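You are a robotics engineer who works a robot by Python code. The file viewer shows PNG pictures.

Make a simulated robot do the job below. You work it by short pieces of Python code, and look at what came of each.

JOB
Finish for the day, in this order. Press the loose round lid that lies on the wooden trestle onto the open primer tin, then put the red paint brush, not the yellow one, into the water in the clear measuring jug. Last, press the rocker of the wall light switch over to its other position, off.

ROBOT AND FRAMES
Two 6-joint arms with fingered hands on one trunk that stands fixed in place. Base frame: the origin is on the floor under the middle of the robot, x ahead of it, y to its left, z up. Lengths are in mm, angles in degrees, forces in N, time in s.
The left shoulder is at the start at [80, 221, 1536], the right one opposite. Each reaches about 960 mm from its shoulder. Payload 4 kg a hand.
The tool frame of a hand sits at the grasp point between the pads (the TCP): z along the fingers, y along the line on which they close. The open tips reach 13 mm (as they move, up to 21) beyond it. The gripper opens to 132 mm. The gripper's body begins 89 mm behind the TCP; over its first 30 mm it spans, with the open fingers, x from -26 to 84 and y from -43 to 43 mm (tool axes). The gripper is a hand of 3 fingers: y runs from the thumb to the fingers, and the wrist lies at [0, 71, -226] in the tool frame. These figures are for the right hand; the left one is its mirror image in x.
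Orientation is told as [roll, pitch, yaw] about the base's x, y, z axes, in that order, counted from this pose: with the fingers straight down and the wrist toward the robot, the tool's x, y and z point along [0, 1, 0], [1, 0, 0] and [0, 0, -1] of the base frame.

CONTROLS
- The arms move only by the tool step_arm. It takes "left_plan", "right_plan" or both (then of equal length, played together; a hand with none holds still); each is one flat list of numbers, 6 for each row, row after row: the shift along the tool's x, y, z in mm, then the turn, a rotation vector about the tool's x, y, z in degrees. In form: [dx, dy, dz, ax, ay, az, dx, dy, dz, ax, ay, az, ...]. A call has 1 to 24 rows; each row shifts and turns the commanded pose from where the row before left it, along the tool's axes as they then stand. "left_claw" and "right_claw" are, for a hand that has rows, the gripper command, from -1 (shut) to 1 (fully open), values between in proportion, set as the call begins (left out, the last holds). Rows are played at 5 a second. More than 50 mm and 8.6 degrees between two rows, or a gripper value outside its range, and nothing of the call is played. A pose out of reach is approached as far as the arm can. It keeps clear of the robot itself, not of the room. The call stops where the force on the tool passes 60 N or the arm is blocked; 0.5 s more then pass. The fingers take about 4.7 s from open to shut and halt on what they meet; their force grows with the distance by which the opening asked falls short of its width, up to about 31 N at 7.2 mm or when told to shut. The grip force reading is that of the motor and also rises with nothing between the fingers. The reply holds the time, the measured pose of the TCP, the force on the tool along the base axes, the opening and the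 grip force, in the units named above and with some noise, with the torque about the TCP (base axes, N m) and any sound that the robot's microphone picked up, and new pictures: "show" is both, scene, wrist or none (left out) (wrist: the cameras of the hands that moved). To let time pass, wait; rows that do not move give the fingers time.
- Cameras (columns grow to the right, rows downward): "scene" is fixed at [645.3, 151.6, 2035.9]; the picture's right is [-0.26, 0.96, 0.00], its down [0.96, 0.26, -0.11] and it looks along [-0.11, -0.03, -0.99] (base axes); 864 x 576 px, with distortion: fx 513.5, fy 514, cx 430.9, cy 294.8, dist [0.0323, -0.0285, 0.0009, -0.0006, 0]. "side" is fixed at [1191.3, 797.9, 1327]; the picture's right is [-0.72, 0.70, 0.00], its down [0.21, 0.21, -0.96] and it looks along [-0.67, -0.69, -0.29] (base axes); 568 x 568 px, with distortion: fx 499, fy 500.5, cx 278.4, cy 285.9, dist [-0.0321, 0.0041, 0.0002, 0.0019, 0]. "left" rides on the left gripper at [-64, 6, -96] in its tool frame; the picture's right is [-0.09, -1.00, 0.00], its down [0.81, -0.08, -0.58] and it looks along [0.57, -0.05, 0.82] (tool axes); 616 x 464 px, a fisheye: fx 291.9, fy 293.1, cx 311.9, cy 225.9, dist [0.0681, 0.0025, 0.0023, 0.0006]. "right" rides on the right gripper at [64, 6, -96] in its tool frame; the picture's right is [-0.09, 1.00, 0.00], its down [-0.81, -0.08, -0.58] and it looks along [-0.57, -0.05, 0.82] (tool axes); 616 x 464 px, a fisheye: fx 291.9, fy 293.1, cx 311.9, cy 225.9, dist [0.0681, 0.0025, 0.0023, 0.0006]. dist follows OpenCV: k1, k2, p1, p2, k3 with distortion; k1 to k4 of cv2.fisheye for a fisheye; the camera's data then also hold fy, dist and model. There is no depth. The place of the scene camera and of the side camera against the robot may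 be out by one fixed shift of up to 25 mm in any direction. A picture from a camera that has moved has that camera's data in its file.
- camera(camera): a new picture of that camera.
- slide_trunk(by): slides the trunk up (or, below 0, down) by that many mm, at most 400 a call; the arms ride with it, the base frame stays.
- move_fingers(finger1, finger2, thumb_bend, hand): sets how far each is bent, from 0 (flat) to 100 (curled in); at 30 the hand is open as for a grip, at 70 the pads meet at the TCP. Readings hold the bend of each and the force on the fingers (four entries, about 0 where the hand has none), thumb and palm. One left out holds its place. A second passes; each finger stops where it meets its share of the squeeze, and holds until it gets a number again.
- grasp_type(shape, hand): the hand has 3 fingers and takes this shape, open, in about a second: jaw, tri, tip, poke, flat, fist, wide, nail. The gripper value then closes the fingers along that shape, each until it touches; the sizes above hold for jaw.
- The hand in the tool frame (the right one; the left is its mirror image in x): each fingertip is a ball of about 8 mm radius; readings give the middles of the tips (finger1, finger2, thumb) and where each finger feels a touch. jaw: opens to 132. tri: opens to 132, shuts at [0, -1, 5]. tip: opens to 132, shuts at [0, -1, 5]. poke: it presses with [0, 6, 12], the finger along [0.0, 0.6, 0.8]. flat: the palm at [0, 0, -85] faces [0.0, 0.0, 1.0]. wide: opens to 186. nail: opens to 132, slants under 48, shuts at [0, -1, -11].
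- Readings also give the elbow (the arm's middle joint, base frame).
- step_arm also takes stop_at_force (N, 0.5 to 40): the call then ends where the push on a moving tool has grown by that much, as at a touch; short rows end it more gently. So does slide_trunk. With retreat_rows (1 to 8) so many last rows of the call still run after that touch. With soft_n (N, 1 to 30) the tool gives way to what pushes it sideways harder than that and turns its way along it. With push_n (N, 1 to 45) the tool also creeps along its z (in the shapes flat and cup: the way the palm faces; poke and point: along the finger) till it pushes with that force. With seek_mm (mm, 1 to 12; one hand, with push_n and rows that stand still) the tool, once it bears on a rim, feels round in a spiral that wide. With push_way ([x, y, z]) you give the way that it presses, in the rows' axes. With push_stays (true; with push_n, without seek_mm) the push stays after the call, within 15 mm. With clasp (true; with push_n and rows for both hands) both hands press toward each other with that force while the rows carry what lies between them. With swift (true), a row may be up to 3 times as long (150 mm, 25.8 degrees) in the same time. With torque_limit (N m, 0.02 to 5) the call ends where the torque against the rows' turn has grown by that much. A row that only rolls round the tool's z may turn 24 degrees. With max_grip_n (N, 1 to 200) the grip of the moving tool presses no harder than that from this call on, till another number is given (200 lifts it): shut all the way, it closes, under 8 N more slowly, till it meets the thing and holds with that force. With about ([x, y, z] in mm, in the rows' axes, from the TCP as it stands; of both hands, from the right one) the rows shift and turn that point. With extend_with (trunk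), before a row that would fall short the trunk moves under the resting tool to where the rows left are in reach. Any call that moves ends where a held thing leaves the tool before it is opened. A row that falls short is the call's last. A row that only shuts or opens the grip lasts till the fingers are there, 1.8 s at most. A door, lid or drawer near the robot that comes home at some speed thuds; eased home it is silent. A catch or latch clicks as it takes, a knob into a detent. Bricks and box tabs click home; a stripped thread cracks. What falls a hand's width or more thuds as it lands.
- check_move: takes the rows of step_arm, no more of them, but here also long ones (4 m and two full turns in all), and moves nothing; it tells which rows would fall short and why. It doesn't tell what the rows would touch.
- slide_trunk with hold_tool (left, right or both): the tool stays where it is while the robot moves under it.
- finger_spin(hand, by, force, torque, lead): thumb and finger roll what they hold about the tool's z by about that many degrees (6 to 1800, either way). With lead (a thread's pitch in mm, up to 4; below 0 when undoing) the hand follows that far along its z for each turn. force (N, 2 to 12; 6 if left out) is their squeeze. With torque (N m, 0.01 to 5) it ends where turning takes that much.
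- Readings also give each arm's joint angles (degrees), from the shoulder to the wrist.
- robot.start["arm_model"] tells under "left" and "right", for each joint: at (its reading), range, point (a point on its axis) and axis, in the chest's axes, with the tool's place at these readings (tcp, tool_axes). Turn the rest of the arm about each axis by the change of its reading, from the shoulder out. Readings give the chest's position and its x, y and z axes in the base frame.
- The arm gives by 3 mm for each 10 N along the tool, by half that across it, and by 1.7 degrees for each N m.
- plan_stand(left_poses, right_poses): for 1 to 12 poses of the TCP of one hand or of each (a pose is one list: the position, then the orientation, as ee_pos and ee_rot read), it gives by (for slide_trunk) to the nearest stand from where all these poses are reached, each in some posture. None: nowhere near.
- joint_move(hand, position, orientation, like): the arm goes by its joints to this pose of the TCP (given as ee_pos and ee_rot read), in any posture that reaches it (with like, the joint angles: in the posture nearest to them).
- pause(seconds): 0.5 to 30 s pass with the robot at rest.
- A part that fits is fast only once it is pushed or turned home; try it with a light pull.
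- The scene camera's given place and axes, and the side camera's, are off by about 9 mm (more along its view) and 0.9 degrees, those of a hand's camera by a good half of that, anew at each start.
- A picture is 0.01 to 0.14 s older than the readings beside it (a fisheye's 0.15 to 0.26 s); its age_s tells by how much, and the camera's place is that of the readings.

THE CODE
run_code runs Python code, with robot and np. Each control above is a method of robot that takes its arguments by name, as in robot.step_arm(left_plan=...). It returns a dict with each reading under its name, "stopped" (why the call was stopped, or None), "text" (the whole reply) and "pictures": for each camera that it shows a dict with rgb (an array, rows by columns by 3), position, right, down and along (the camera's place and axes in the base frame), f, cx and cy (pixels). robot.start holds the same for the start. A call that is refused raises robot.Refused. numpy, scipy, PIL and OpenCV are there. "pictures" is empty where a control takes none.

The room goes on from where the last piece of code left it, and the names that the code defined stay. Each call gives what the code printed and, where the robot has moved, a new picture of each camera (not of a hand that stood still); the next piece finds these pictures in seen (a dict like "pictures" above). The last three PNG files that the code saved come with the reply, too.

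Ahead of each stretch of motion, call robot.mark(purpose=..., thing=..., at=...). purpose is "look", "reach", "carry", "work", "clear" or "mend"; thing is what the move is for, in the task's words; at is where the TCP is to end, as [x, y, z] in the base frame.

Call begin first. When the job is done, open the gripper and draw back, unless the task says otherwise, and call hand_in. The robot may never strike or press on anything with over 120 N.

Request:
begin()

```text
The code runs in /workdir/runs/start0.
t: 0.0
left_ee_pos: [363.5, 221.9, 802.0]
left_ee_rot: [0.1, 0.1, 0.1]
left_contact_force: [-0.7, 0.6, 0.1]
left_ft_torque: [0.0, 0.02, 0.0]
left_finger_gap: 131.9
left_finger_force: 0.1
left_shape: jaw
left_bend: [30.0, 30.0, 30.0]
left_finger forces: [0.0, 0.0, 0.0, 0.0, 0.1, 0.0]
left_fingertips: [[-12.0, 74.0, 4.8], [12.2, 74.1, 5.7], [-0.3, -74.9, 3.6]]
left_joint angles: [0.0, -0.4, 0.0, 74.0, 0.0, -113.6, 0.0]
left_elbow: [114.0, 220.7, 1162.0]
right_ee_pos: [363.1, -219.1, 801.8]
right_ee_rot: [0.0, 0.1, -0.1]
right_contact_force: [-0.7, -0.1, -0.6]
right_ft_torque: [0.01, 0.03, 0.0]
right_finger_gap: 131.9
right_finger_force: 0.1
right_shape: jaw
right_bend: [30.0, 30.0, 30.0]
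right_finger forces: [0.0, 0.0, 0.0, 0.0, 0.1, 0.1]
right_fingertips: [[11.7, 74.1, 5.0], [-12.1, 73.7, 4.9], [-0.2, -74.6, 3.8]]
right_joint angles: [0.0, -0.4, 0.0, 74.1, 0.0, -113.7, 0.0]
right_elbow: [115.1, -218.8, 1158.3]
trunk travel left (down, up): [-789.0, 51.0]
chest position: [2.2, 0.5, 1535.5]
chest axes: [[1.0, 0.0, -0.0016], [0.0, 1.0, 0.0], [0.0016, 0.0, 1.0]]
at 0 s; pictures: scene, right, left, side
```

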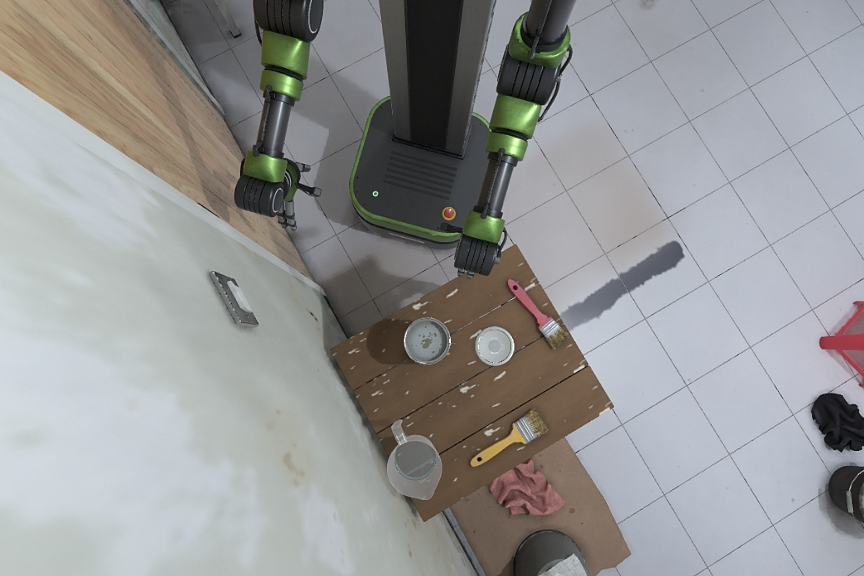

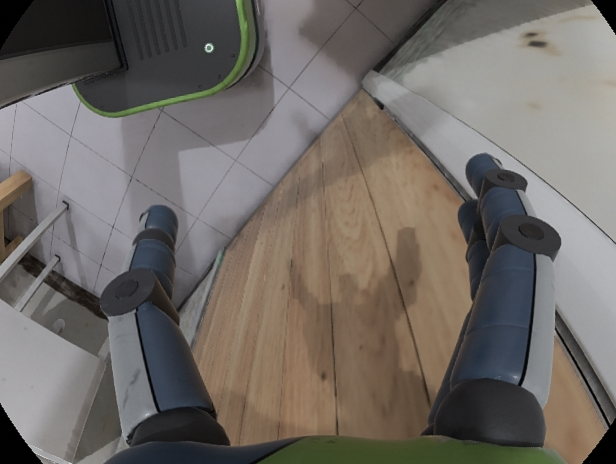

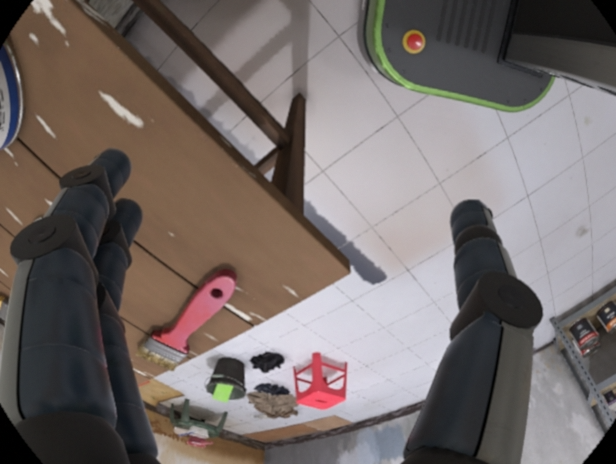

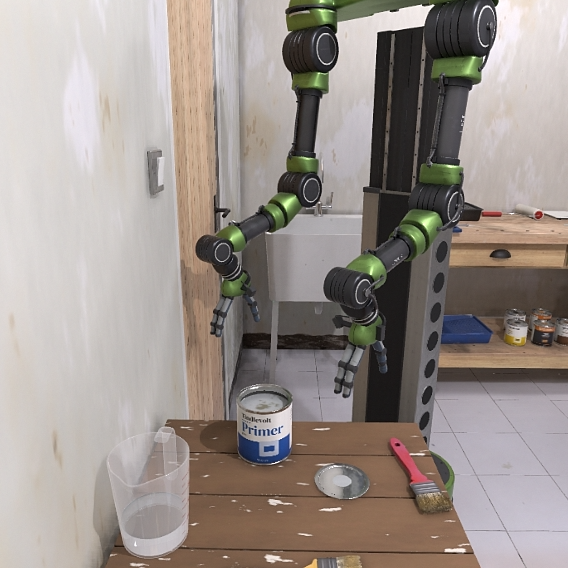

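```python
import cv2, json
from PIL import Image
from scipy.spatial.transform import Rotation as Rot
S=robot.start
print(S.keys())
for k,v in S['pictures'].items():
    print(k,{a:(b if a!='rgb' else b.shape) for a,b in v.items()})
print(S['arm_model'])
def crop(p,box,s,name):
    im=Image.fromarray(p['rgb']).crop(box); im=im.resize((im.width*s,im.height*s),Image.LANCZOS); im.save(name)
P0=S['pictures']
crop(P0['scene'],(320,230,640,530),4,'a.png')
crop(P0['side'],(90,360,490,568),3,'b.png')
crop(P0['side'],(120,130,200,210),10,'c.png')
```

```text
dict_keys(['stopped', 'text', 't', 'left_ee_pos', 'left_ee_rot', 'left_contact_force', 'left_ft_torque', 'left_finger_gap', 'left_finger_force', 'left_shape', 'left_bend', 'left_finger forces', 'left_fingertips', 'left_joint angles', 'left_elbow', 'right_ee_pos', 'right_ee_rot', 'right_contact_force', 'right_ft_torque', 'right_finger_gap', 'right_finger_force', 'right_shape', 'right_bend', 'right_finger forces', 'right_fingertips', 'right_joint angles', 'right_elbow', 'trunk travel left (down, up)', 'chest position', 'chest axes', 'pictures', 'arm_model'])
scene {'position': array([ 645.3,  151.6, 2035.9]), 'right': array([-0.2636,  0.9646,  0.    ]), 'down': array([ 0.9588,  0.262 , -0.1099]), 'along': array([-0.106 , -0.029 , -0.9939]), 'f': 513.5, 'cx': 430.9, 'cy': 294.8, 'fy': 514.0, 'dist': array([ 0.0323, -0.0285,  0.0009, -0.0006,  0.    ]), 'model': 'radial', 'age_s': 0.094, 'rgb': (576, 864, 3)}
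right {'position': array([ 369.4, -156.3,  898.5]), 'right': array([ 9.957e-01, -9.270e-02, -4.000e-04]), 'down': array([-0.0755, -0.8148,  0.5748]), 'along': array([-0.0536, -0.5723, -0.8183]), 'f': 291.9, 'cx': 311.9, 'cy': 225.9, 'fy': 293.1, 'dist': array([0.0681, 0.0025, 0.0023, 0.0006]), 'model': 'fisheye', 'age_s': 0.202, 'rgb': (464, 616, 3)}
left {'position': array([369.4, 157.2, 897.1]), 'right': array([-9.957e-01, -9.240e-02,  9.000e-04]), 'down': array([-0.0752,  0.8151,  0.5743]), 'along': array([-0.0538,  0.5718, -0.8186]), 'f': 291.9, 'cx': 311.9, 'cy': 225.9, 'fy': 293.1, 'dist': array([0.0681, 0.0025, 0.0023, 0.0006]), 'model': 'fisheye', 'age_s': 0.229, 'rgb': (464, 616, 3)}
side {'position': array([1191.3,  797.9, 1327. ]), 'right': array([-0.7176,  0.6964,  0.    ]), 'down': array([ 0.2053,  0.2115, -0.9556]), 'along': array([-0.6655, -0.6858, -0.2948]), 'f': 499.0, 'cx': 278.4, 'cy': 285.9, 'fy': 500.5, 'dist': array([-0.0321,  0.0041,  0.0002,  0.0019,  0.    ]), 'model': 'radial', 'age_s': 0.083, 'rgb': (568, 568, 3)}
{'left': {'at': [0.0, -0.36, 0.0, 73.98, 0.0, -113.59, 0.0], 'range': [[-107.0, 107.0], [-66.0, 124.0], [0.0, 0.0], [2.0, 147.0], [-164.0, 164.0], [-115.0, 115.0], [-172.0, 172.0]], 'point': [[77.3, 220.8, 103.9], [77.5, 220.8, 0.3], [76.9, 220.8, -112.2], [113.7, 220.8, -374.9], [208.1, 220.8, -442.0], [431.3, 220.8, -507.2], [386.4, 220.8, -561.0]], 'axis': [[-0.0016, 0.0, 1.0], [0.0, -1.0, 0.0], [0.0, 0.0, 0.0], [0.0, -1.0, 0.0], [-0.9599, 0.0, 0.2805], [0.0, -1.0, -0.0001], [0.6411, -0.0001, 0.7675]], 'slides': [False, False, False, False, False, False, False], 'tcp': [361.1, 220.8, -733.0], 'tool_axes': [[0.0, 1.0, 0.0001], [1.0, 0.0, 0.0022], [0.0022, 0.0001, -1.0]]}, 'right': {'at': [0.0, -0.43, 0.0, 74.11, 0.0, -113.65, 0.0],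 'range': [[-107.0, 107.0], [-66.0, 124.0], [0.0, 0.0], [2.0, 147.0], [-164.0, 164.0], [-115.0, 115.0], [-172.0, 172.0]], 'point': [[77.3, -220.9, 103.9], [77.5, -220.9, 0.3], [76.8, -220.9, -112.2], [113.2, -220.8, -374.9], [207.7, -220.9, -442.0], [431.0, -220.9, -506.9], [386.1, -220.9, -560.7]], 'axis': [[0.0016, 0.0, -1.0], [0.0, -1.0, 0.0], [0.0, 0.0, 0.0], [0.0, -1.0, 0.0], [0.9602, 0.0, -0.2794], [0.0, -1.0, 0.0], [-0.6411, 0.0, -0.7674]], 'slides': [False, False, False, False, False, False, False], 'tcp': [360.8, -220.9, -732.7], 'tool_axes': [[0.0001, 1.0, 0.0], [1.0, -0.0001, 0.0022], [0.0022, 0.0, -1.0]]}}
at 0 s; pictures: a.png, b.png, c.png
```

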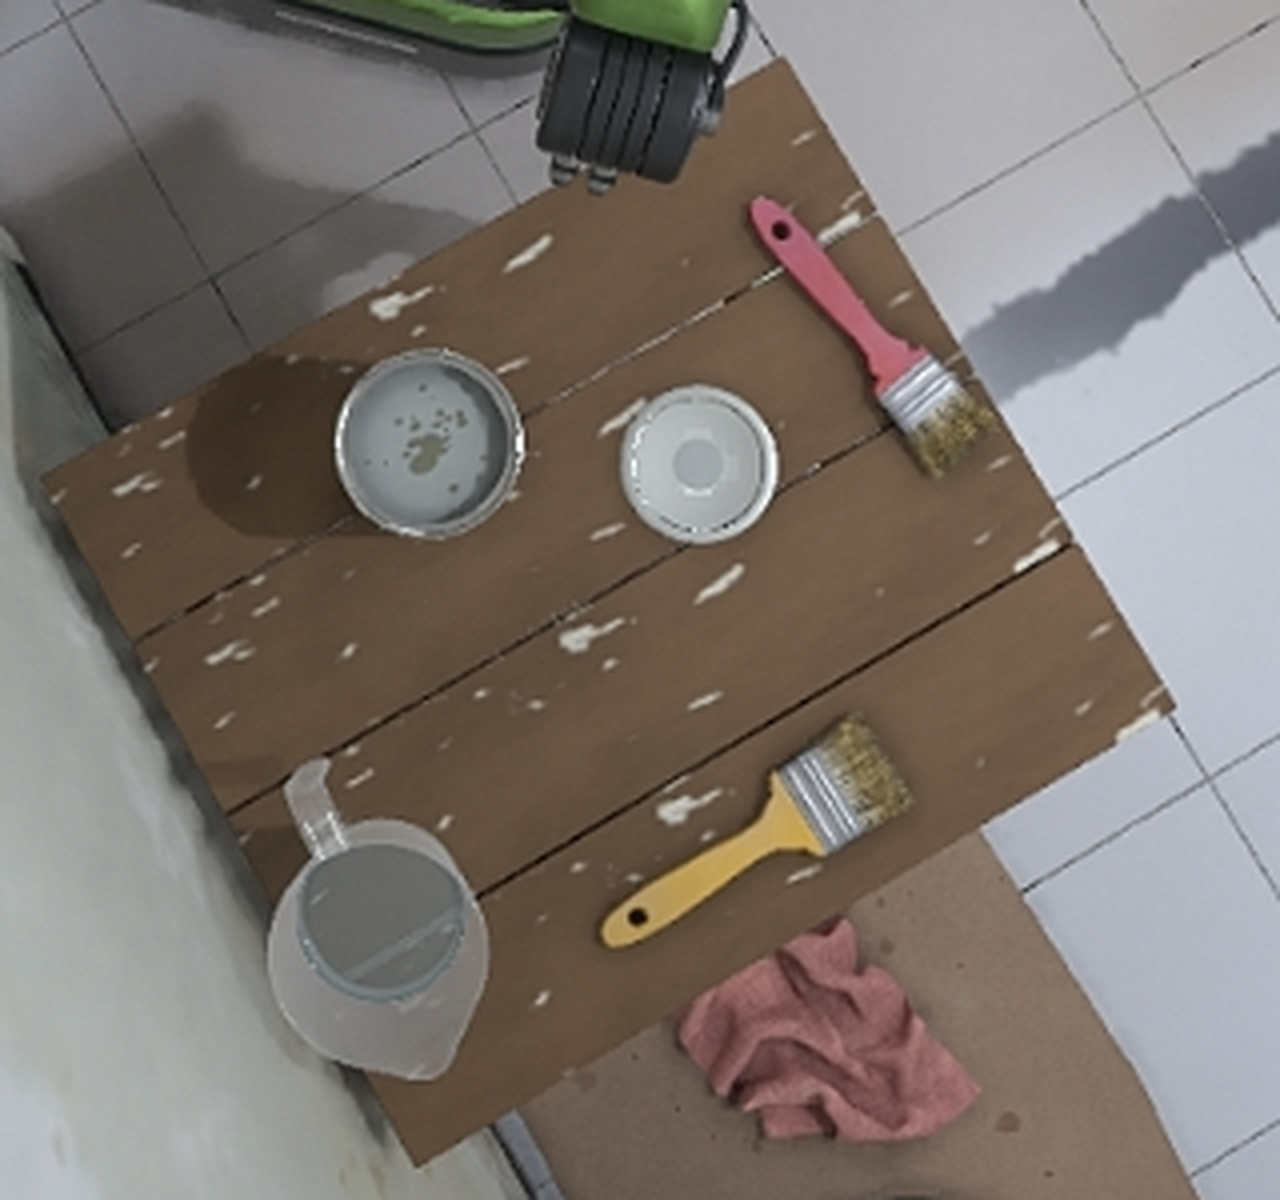

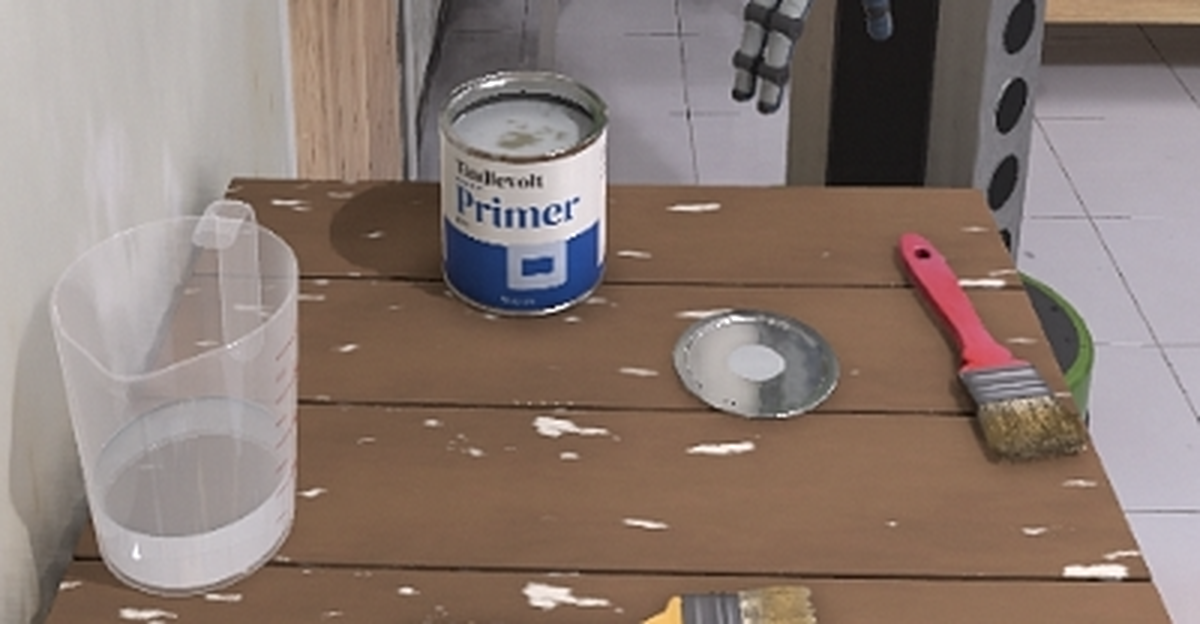

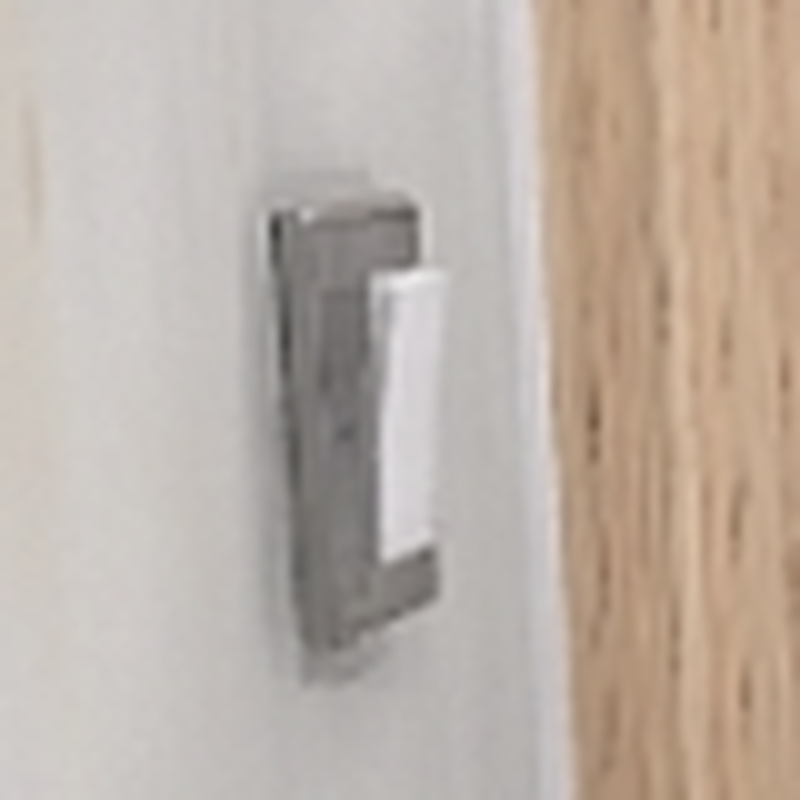

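```python
def KD(p): return np.array([[p['f'],0,p['cx']],[0,p['fy'],p['cy']],[0,0,1.]]), np.array(p['dist'],float)
def CR(p):
    M=np.array([p['right'],p['down'],p['along']],float); u,s,vt=np.linalg.svd(M); return u@vt
def ray(p,uv):
    K,D=KD(p); a=np.array(uv,float).reshape(-1,1,2)
    n=(cv2.fisheye.undistortPoints(a,K,D) if p['model']=='fisheye' else cv2.undistortPoints(a,K,D)).reshape(-1,2)
    d=np.c_[n,np.ones(len(n))]@CR(p); d/=np.linalg.norm(d,axis=1)[:,None]
    return d[0] if np.ndim(uv)==1 else d
def proj(p,X):
    K,D=KD(p); X2=np.atleast_2d(np.array(X,float)); c=(X2-p['position'])@CR(p).T
    if p['model']=='fisheye':
        r=np.hypot(c[:,0],c[:,1]); th=np.arctan2(r,c[:,2]); td=th*(1+D[0]*th**2+D[1]*th**4+D[2]*th**6+D[3]*th**8)
        s=td/np.maximum(r,1e-9); uv=np.c_[K[0,0]*c[:,0]*s+K[0,2],K[1,1]*c[:,1]*s+K[1,2]]
    else:
        uv=cv2.projectPoints(c.reshape(-1,1,3),np.zeros(3),np.zeros(3),K,D)[0].reshape(-1,2)
    return uv[0] if np.ndim(X)==1 else uv
def onz(p,uv,z):
    d=ray(p,uv); o=np.array(p['position'],float)
    return o+d*((z-o[2])/d[...,2])[...,None] if d.ndim==2 else o+d*(z-o[2])/d[2]
def tri(obs):
    A=np.zeros((3,3));b=np.zeros(3)
    for p,uv in obs:
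        d=ray(p,uv);M=np.eye(3)-np.outer(d,d);A+=M;b+=M@p['position']
    X=np.linalg.solve(A,b)
    return X,[round(float(np.linalg.norm(np.cross(X-p['position'],ray(p,uv)))),1) for p,uv in obs]
def avg(cam,n=6):
    ps=[robot.camera(camera=cam)['pictures'][cam] for i in range(n)]
    p=dict(ps[0]); p['rgb']=np.mean([q['rgb'].astype(float) for q in ps],0).round().astype(np.uint8)
    for k in ['position','right','down','along']: p[k]=np.mean([q[k] for q in ps],0)
    return p
A0={c:avg(c) for c in ['scene','side','left','right']}
np.set_printoptions(precision=1,suppress=True)
def gcrop(p,box,s,name,step=10,pts=None):
    im=np.array(Image.fromarray(p['rgb']).crop(box).resize(((box[2]-box[0])*s,(box[3]-box[1])*s),Image.BICUBIC)).copy()
    for u in range((box[0]//step+1)*step,box[2],step):
        x=int((u-box[0]+.5)*s); cv2.line(im,(x,0),(x,8),(255,255,0),1); cv2.putText(im,str(u),(x-12,20),0,.38,(255,255,0),1)
        for v in range((box[1]//step+1)*step,box[3],step):
            y=int((v-box[1]+.5)*s); im[max(y-1,0):y+1,max(x-1,0):x+1]=(0,255,255)
    for v in range((box[1]//step+1)*step,box[3],step):
        y=int((v-box[1]+.5)*s); cv2.line(im,(0,y),(8,y),(255,255,0),1); cv2.putText(im,str(v),(10,y+4),0,.38,(255,255,0),1)
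    if pts is not None:
        for q in np.atleast_2d(pts):
            cv2.circle(im,(int((q[0]-box[0]+.5)*s),int((q[1]-box[1]+.5)*s)),1,(255,0,0),-1)
    Image.fromarray(im).save(name)
gcrop(A0['scene'],(390,235,590,410),6,'a.png')
gcrop(A0['side'],(220,370,470,568),5,'b.png')
gcrop(A0['left'],(0,0,400,380),3,'c.png',20)
sc,sd,lf=A0['scene'],A0['side'],A0['left']
print(tri([(sc,(515.5,244)),(sd,(415.5,423))]))
print(tri([(sc,(514.7,287.3)),(sd,(397,444.3))]))
print(tri([(sc,(494.2,345.7)),(sd,(341.5,480.5))]))
print(tri([(sc,(514.7,287.3)),(lf,(216.5,293))]),tri([(sd,(397,444.3)),(lf,(216.5,293))]))
```

```text
(array([305.9, 303.8, 706.2]), [14.4, 14.4])
(array([419.6, 328.6, 718.6]), [14.6, 14.6])
(array([578.6, 314.4, 711.1]), [13.6, 13.6])
(array([429.3, 315.2, 758.2]), [6.8, 6.8]) (array([431.7, 349.6, 735.2]), [2.6, 2.6])
at 0 s; pictures: a.png, b.png, c.png
```

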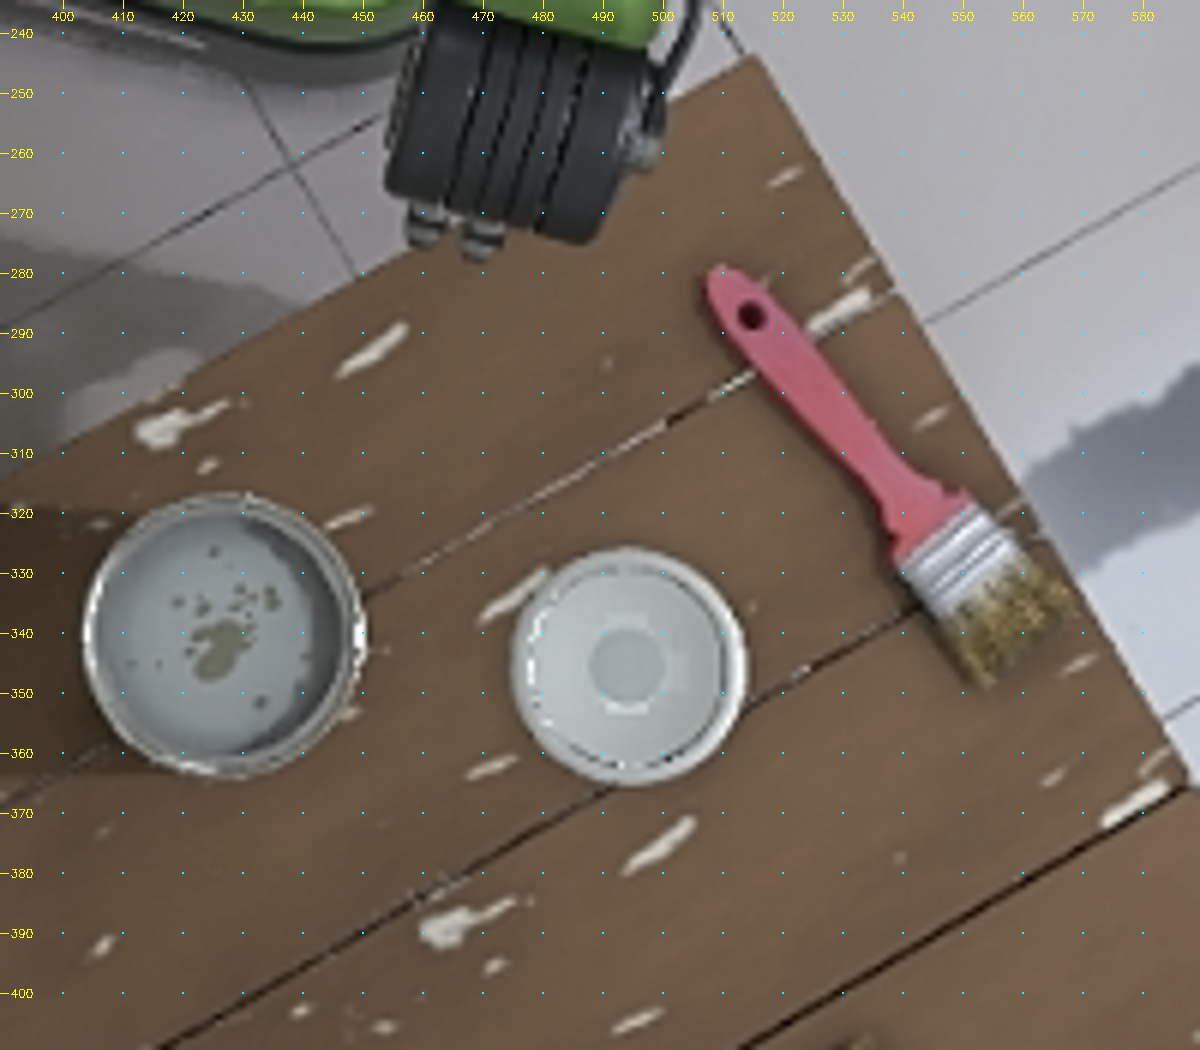

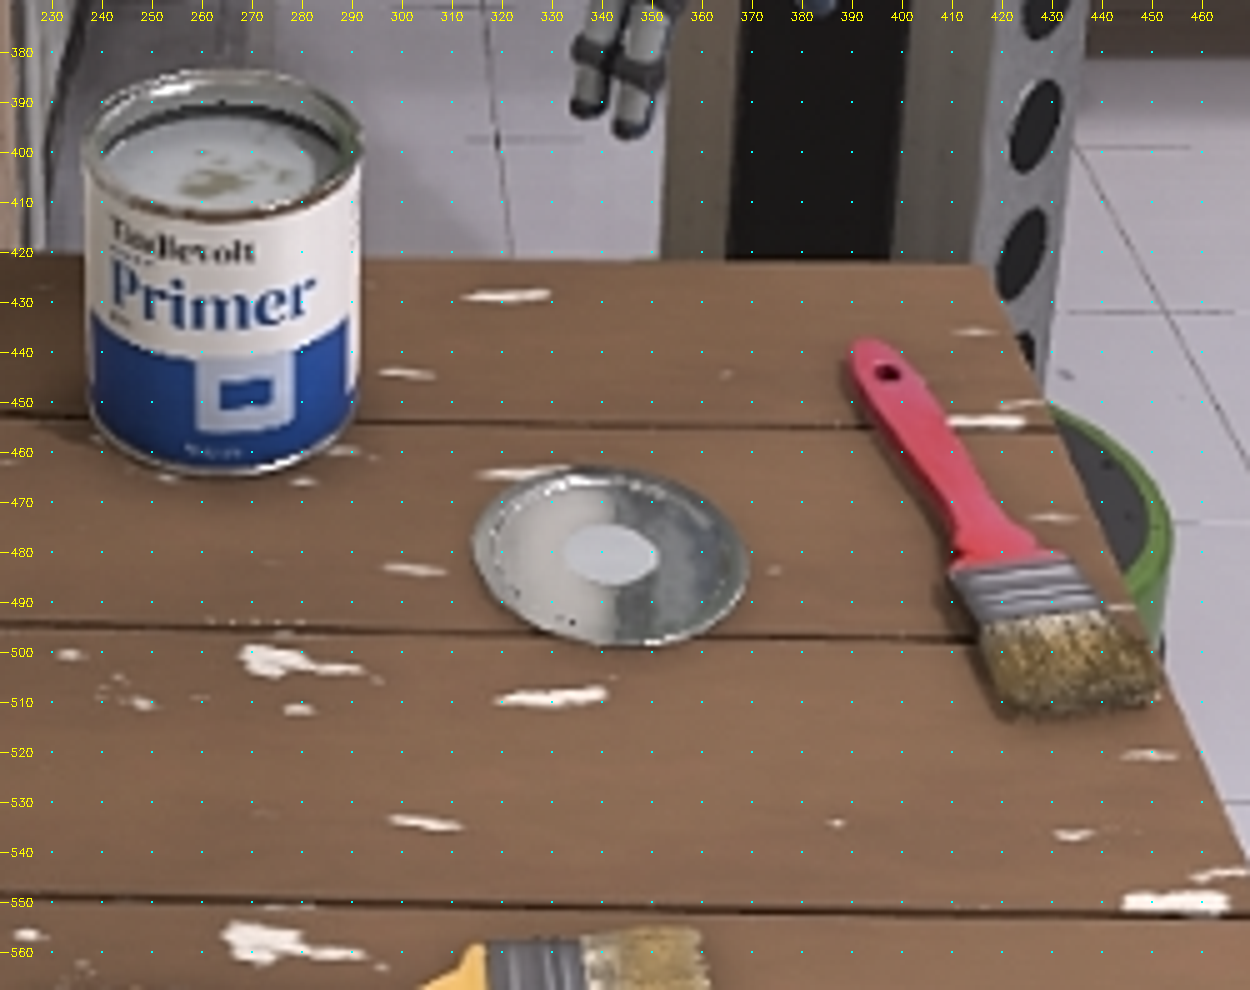

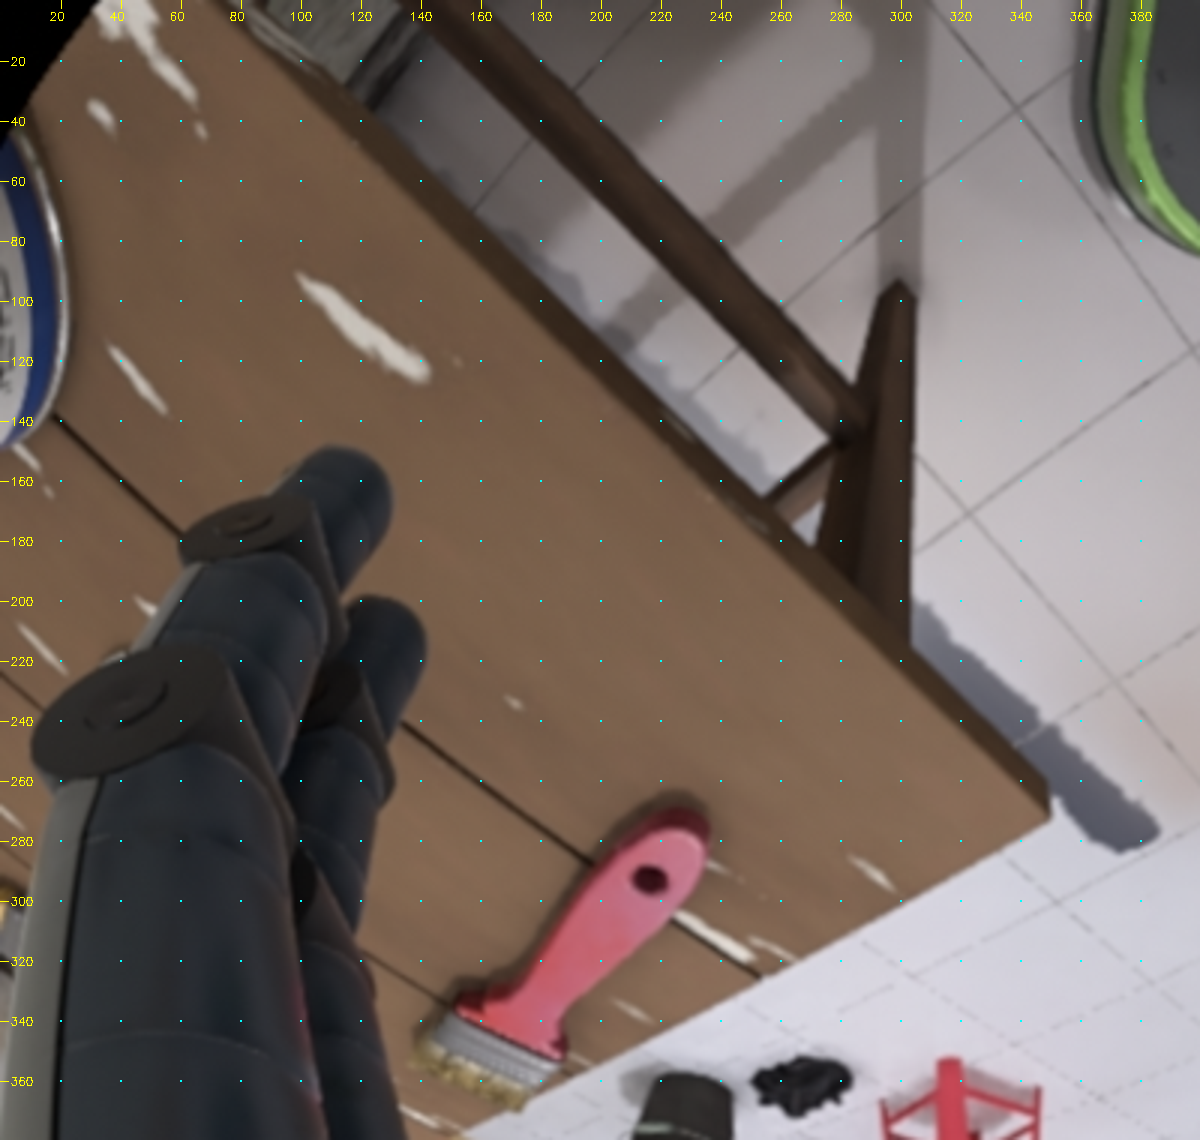

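```python
R0=np.array([[0,1,0],[1,0,0],[0,0,-1.]]).T
def Rtool(rpy): return Rot.from_euler('xyz',rpy,degrees=True).as_matrix()@R0
def rpy_of(R): return Rot.from_matrix(R@R0.T).as_euler('xyz',degrees=True)
def tips(r,h): return np.array(r[h+'_ee_pos'])+np.array(r[h+'_fingertips'])@Rtool(r[h+'_ee_rot']).T
print(tips(S,'left'),tips(S,'right'))
print(proj(sd,tips(S,'left')),proj(sd,tips(S,'right')),proj(sc,tips(S,'left')),proj(sc,tips(S,'right')))
gcrop(sd,(190,230,410,410),6,'a.png',10,np.r_[proj(sd,tips(S,'left')),proj(sd,tips(S,'right'))])
gcrop(sc,(195,140,345,340),6,'b.png',10,proj(sc,tips(S,'right')))
gcrop(sc,(320,330,480,530),6,'c.png',10)
```

```text
[[437.5 210.  797. ]
 [437.6 234.2 796.2]
 [288.6 221.5 798.5]] [[ 437.2 -207.5  796.7]
 [ 436.8 -231.3  796.8]
 [ 288.5 -219.2  798.1]]
[[340.2 393. ]
 [349.2 397.5]
 [385.1 371.7]] [[219.6 337.6]
 [214.4 335. ]
 [257.7 322. ]] [[476.5 275.2]
 [486.1 277.9]
 [496.4 218.5]] [[312.2 230.7]
 [302.9 228. ]
 [324.7 172.6]]
at 0 s; pictures: a.png, b.png, c.png
```

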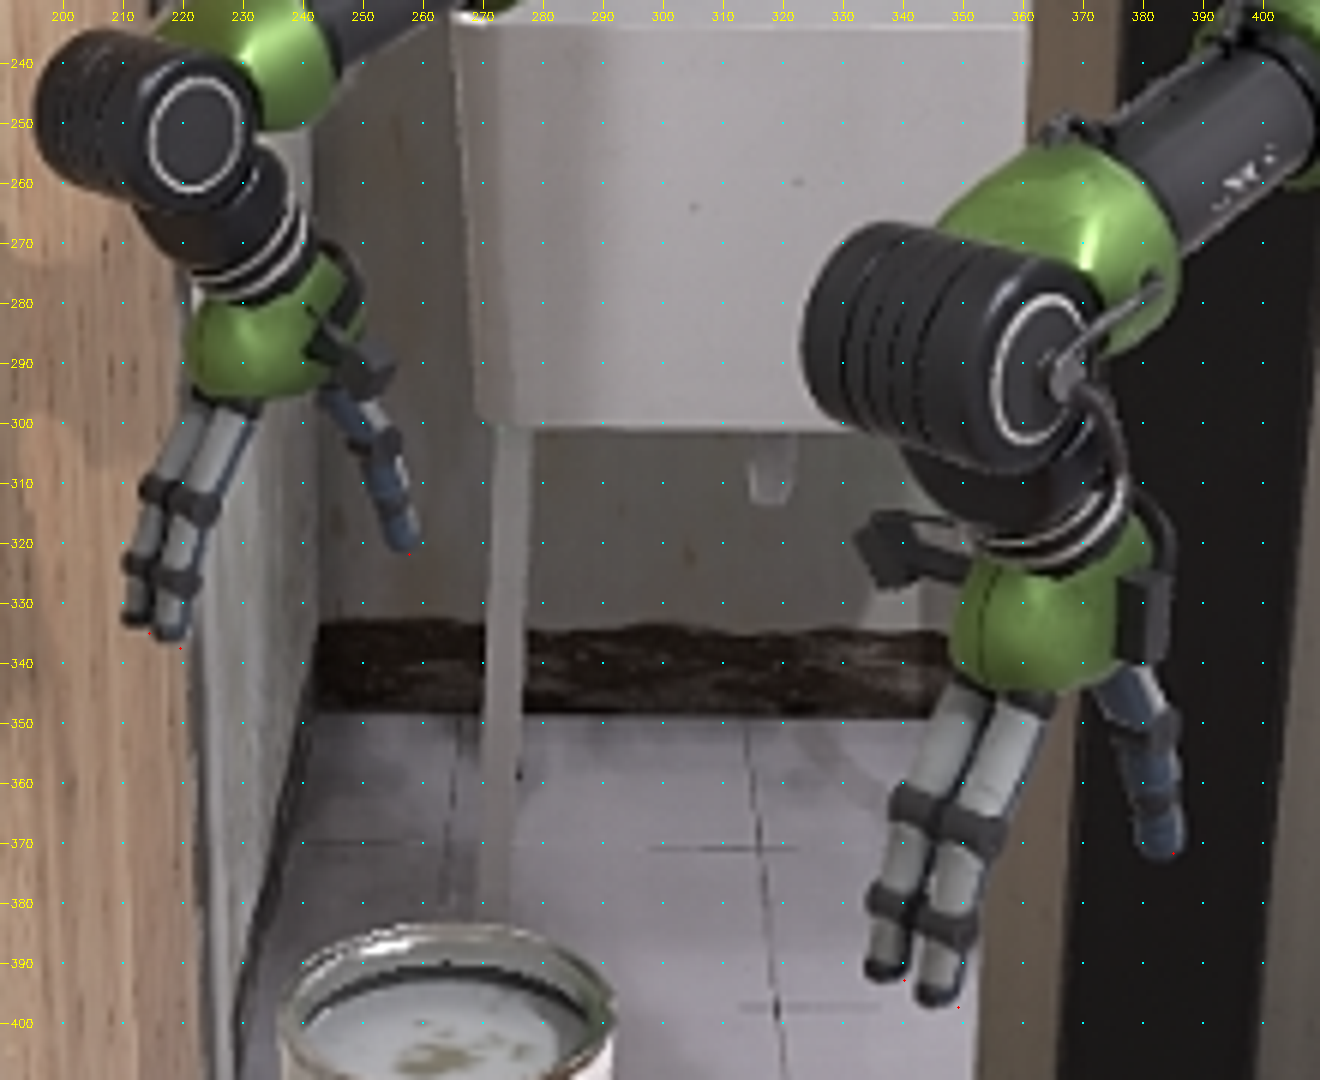

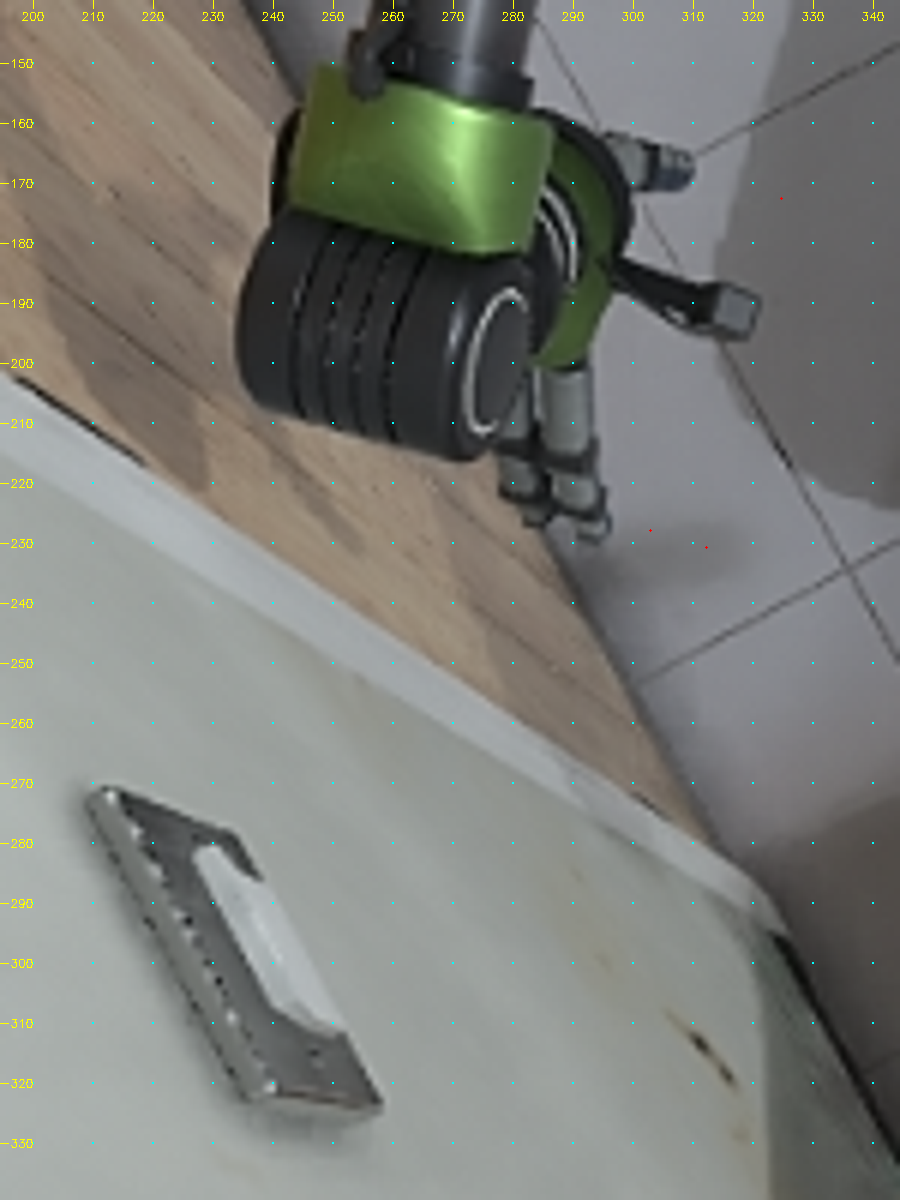

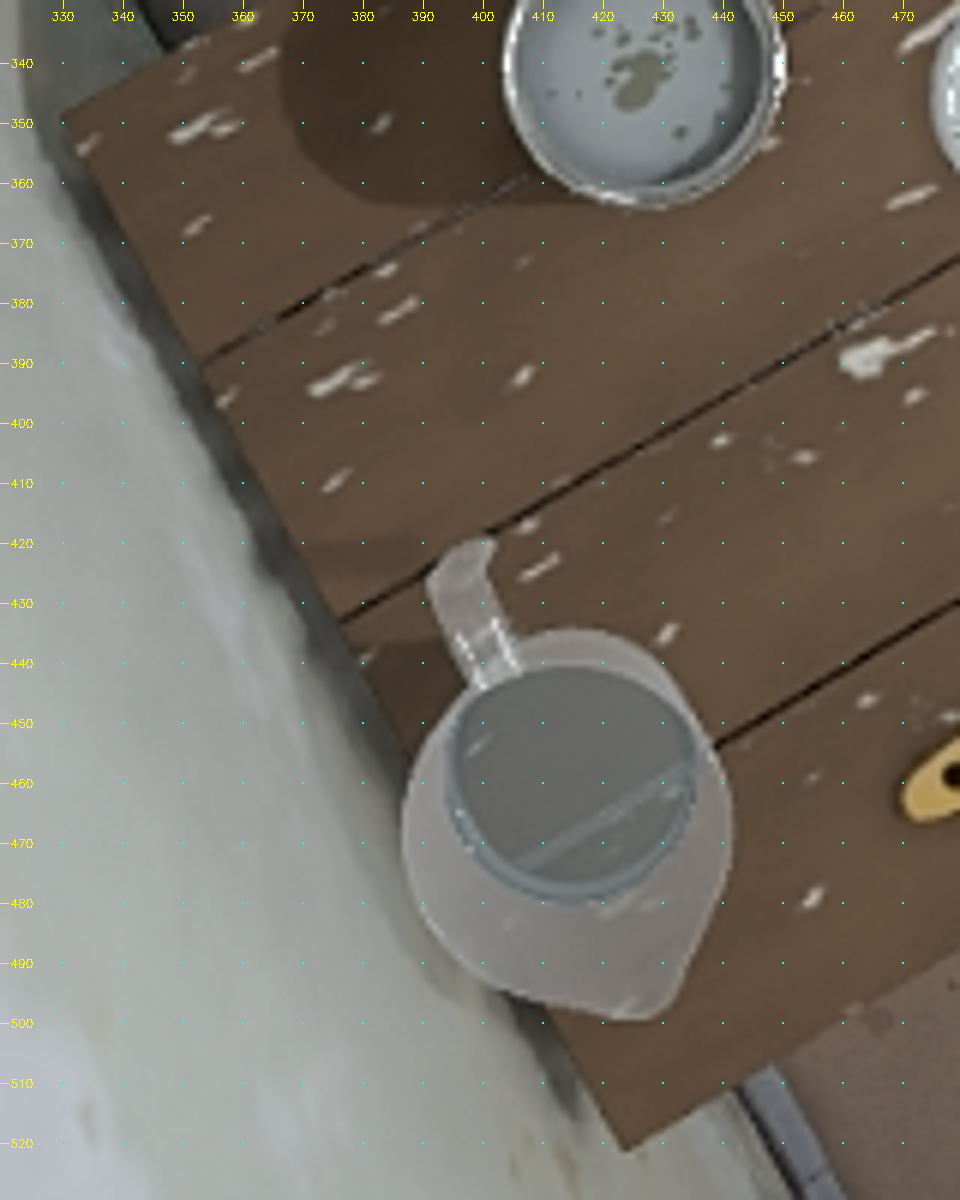

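```python
from scipy.optimize import least_squares
# views: name -> (picture, correction key)
V={'sc':(sc,'scene'),'sd':(sd,'side'),'l0':(lf,'left'),'r0':(A0['right'],'right')}
def corr(p,c):
    q=dict(p); M=CR(p); q['position']=np.array(p['position'],float)+c[:3]@M
    M2=Rot.from_rotvec(np.radians(c[3:])).as_matrix()@M
    q['right'],q['down'],q['along']=M2; return q
TP={ # table points
'corner':dict(sc=(515.3,243.5),sd=(416.5,422.7),l0=(350,272.5)),
'b2':dict(sc=(451.5,293),sd=(321,428.8),l0=(120.5,109)),
'b3':dict(sd=(301,444.3),l0=(45.5,126),sc=(447.5,321)),
'd4':dict(sc=(490.7,295),sd=(364.7,444.5),l0=(171,234)),
'b5':dict(sc=(520.3,264),sd=(414.3,436),l0=(290.5,290.5)),
'b7':dict(sc=(544.5,304.3),sd=(430,473.2),l0=(210,336.5)),
'b8':dict(sc=(471.5,362.5),sd=(302.5,483.5),l0=(14,215.5)),
'b9':dict(sc=(499.5,375.5),sd=(330,509)),
'd10':dict(sc=(539.5,377.5),sd=(387,534.2)),
'b11':dict(sc=(565,364.3),sd=(434.2,536.7)),
'b12':dict(sc=(569.3,345),sd=(449.5,520.5)),
'b13':dict(sc=(578.7,369),sd=(454.8,550)),
'd14':dict(sc=(471.8,395.5),sd=(279.3,511.5)),
'd15':dict(sc=(439.6,403),sd=(233.3,500.5)),
'd16':dict(sc=(453.7,405.8),sd=(248,510.2)),
'b17':dict(sc=(495.7,404.7),sd=(304.7,534.3)),
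'd18':dict(sc=(424,312.2),l0=(33.5,38)),
'd19':dict(sc=(406.7,392.2),sd=(205,475.7)),
'd20':dict(sc=(430.7,435.2),sd=(193.5,524)),
'd21':dict(sc=(383,350),sd=(214.3,438)),
'corner2':dict(sc=(329.7,349),sd=(166.7,419)),
}
FP={'hole':dict(sc=(514.7,287.2),sd=(397.1,444.2),l0=(216,292.8)),
'sw_tn':dict(sc=(239,321.5),sd=(150,151.3)),
'sw_tf':dict(sc=(213.5,271.5),sd=(161,149.8)),
'sw_bn':dict(sc=(258,323),sd=(153,194.5)),
}
tl,tr=tips(S,'left'),tips(S,'right')
KP=[('sd',tl[0],(337.2,389.3),.8),('sd',tl[1],(345.8,393.5),.8),('sd',tl[2],(382.7,369),.8),
('sd',tr[0],(217.6,333.7),.8),('sd',tr[1],(212.3,331.2),.8),('sd',tr[2],(256.5,318.7),.8),
('sc',tr[0],(293.5,227),1),('sc',tr[1],(284.3,224.3),1),('sc',tr[2],(307,168.3),1),
('sc',tl[0],(460,272.7),1.5),('sc',tl[1],(469.3,275),1.5)]
def bundle(verbose=True,zprior=None):
    keys=['scene','side','left','right']; tn=list(TP); fn=list(FP)
    x0=[np.zeros(24),[720.]]
    for n in tn:
        k=list(TP[n])[0]; x0.append(onz(V[k][0],TP[n][k],720)[:2])
    for n in fn: x0.append(tri([(V[k][0],uv) for k,uv in FP[n].items()])[0])
    x0=np.concatenate(x0)
    def res(x,show=False):
        C={k:x[6*i:6*i+6] for i,k in enumerate(keys)}
        W={k:corr(p,C[c]) for k,(p,c) in V.items()}
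        r=[C['scene']/[14,14,16,.7,.7,.7],C['side']/[14,14,16,.7,.7,.7],C['left']/[3,3,4,.4,.4,.4],C['right']/[3,3,4,.4,.4,.4]]
        if zprior: r.append([(x[24]-zprior[0])/zprior[1]])
        i=25;pts={}
        for n in tn+fn:
            if n in TP: X=np.r_[x[i:i+2],x[24]]; i+=2; o=TP[n]
            else: X=x[i:i+3]; i+=3; o=FP[n]
            pts[n]=X
            e={k:proj(W[k],X)-uv for k,uv in o.items()}
            for k in e: r.append(e[k]/(.5 if k[0]=='s' else 1.))
            if show: print(n,X,e)
        for k,X,uv,s in KP:
            e=proj(W[k],X)-uv; r.append(e/s)
            if show: print(k,e)
        res.pts=pts; res.C=C
        return np.concatenate(r)
    s=least_squares(res,x0,loss='soft_l1',f_scale=2); res(s.x,verbose)
    cov=np.linalg.inv(s.jac.T@s.jac)
    print('z',s.x[24],np.sqrt(cov[24,24]),{k:np.round(v,2).tolist() for k,v in res.C.items()})
    return res.C,s.x[24],res.pts
C,ZT,PT=bundle()
def ball(p,X,r=8):
    d=X-p['position'];L=np.linalg.norm(d);d=d/L;a=np.cross(d,[0,0.3,1]);a/=np.linalg.norm(a);b=np.cross(d,a);t=np.linspace(0,6.28,40)[:,None]
    return proj(p,X+r/np.sqrt(1-(r/L)**2)*(a*np.cos(t)+b*np.sin(t)))
q=corr(lf,C['left'])
gcrop(lf,(70,130,520,260),3,'a.png',20,np.vstack([ball(q,X) for X in tl]))
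gcrop(A0['right'],(110,130,540,260),3,'b.png',20,np.vstack([ball(A0['right'],X) for X in tr]))
```

```text
corner [311.5 331.2 716.8] {'sc': array([ 0.2, -0. ]), 'sd': array([-0.4, -0.4]), 'l0': array([-0.1,  0.7])}
b2 [480.5 204.5 716.8] {'sc': array([-0. ,  0.1]), 'sd': array([-0.1, -0.1]), 'l0': array([0.1, 0.1])}
b3 [552.  213.6 716.8] {'sd': array([-0.2, -0.1]), 'l0': array([0.2, 0.2]), 'sc': array([ 0.1, -0. ])}
d4 [458.8 303.1 716.8] {'sc': array([0.1, 0.1]), 'sd': array([ 0. , -0.1]), 'l0': array([-0. , -0.1])}
b5 [360.3 356.5 716.8] {'sc': array([ 0.1, -0. ]), 'sd': array([-0.1, -0. ]), 'l0': array([-0. , -0.1])}
b7 [445.2 441.8 716.8] {'sc': array([0.2, 0. ]), 'sd': array([-0.1,  0.1]), 'l0': array([ 0.2, -0.5])}
b8 [636.6 298.5 716.8] {'sc': array([-0. , -0.1]), 'sd': array([-0.1,  0.1]), 'l0': array([0.1, 0. ])}
b9 [649.6 374.3 716.8] {'sc': array([-0.1,  0. ]), 'sd': array([0.1, 0. ])}
d10 [627.7 472.5 716.8] {'sc': array([-0.1, -0.1]), 'sd': array([0. , 0.1])}
b11 [578.9 526.7 716.8] {'sc': array([-0.1, -0. ]), 'sd': array([0.1, 0.1])}
b12 [529.4 526.2 716.8] {'sc': array([-0.1,  0.1]), 'sd': array([ 0.1, -0.1])}
b13 [580.7 562.2 716.8] {'sc': array([-0.3, -0.2]), 'sd': array([0.1, 0.2])}
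d14 [715.3 320.  716.8] {'sc': array([ 0. , -0.1]), 'sd': array([-0.,  0.])}
d15 [754.2 247.2 716.8] {'sc': array([ 0., -0.]), 'sd': array([-0.,  0.])}
d16 [751.3 282.5 716.8] {'sc': array([-0.1, -0.2]), 'sd': array([0. , 0.2])}
b17 [721.2 383.3 716.8] {'sc': array([ 0.1, -0.1]), 'sd': array([-0.1,  0.1])}
d18 [546.4 150.5 716.8] {'sc': array([0.2, 0.1]), 'l0': array([-0.1, -0.3])}
d19 [750.6 161.  716.8] {'sc': array([-0.1,  0.1]), 'sd': array([ 0.1, -0. ])}
d20 [835.1 246.  716.8] {'sc': array([-0.1,  0. ]), 'sd': array([0.1, 0.1])}
d21 [665.7  76.  716.8] {'sc': array([0.1, 0.1]), 'sd': array([-0. , -0.2])}
corner2 [698.4 -53.5 716.8] {'sc': array([0.1, 0.2]), 'sd': array([ 0. , -0.3])}
hole [424.6 355.8 727. ] {'sc': array([0.1, 0. ]), 'sd': array([-0.1,  0. ]), 'l0': array([0.1, 0.1])}
sw_tn [ 675.4  -89.4 1281.6] {'sc': array([ 0.1, -0.1]), 'sd': array([-0.2, -0. ])}
sw_tf [ 616.6 -146.  1282.2] {'sc': array([ 0.1, -0.1]), 'sd': array([-0.1, -0. ])}
sw_bn [ 672.8  -90.4 1197.7] {'sc': array([-0.2,  0.2]), 'sd': array([0.5, 0.1])}
sd [ 0.2 -0.4]
sd [ 0.5 -0.1]
sd [ 0.  -0.5]
sd [0.3 0.6]
sd [0.4 0.6]
sd [-0.3  0.7]
sc [-0. -0.]
sc [-0.3 -0.1]
sc [-0.4 -0. ]
sc [ 0.2 -0.2]
sc [0.5 0.2]
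z 716.7769983573913 1.5046146522074473 {'scene': [19.6, 17.01, 15.44, -0.51, -0.98, 0.1], 'side': [7.78, 16.34, -0.86, -0.37, 0.16, 0.36], 'left': [7.03, 2.46, 7.68, 0.09, -0.59, -0.24], 'right': [0.0, -0.0, 0.0, 0.0, -0.0, 0.0]}
at 0 s; pictures: a.png, b.png
```

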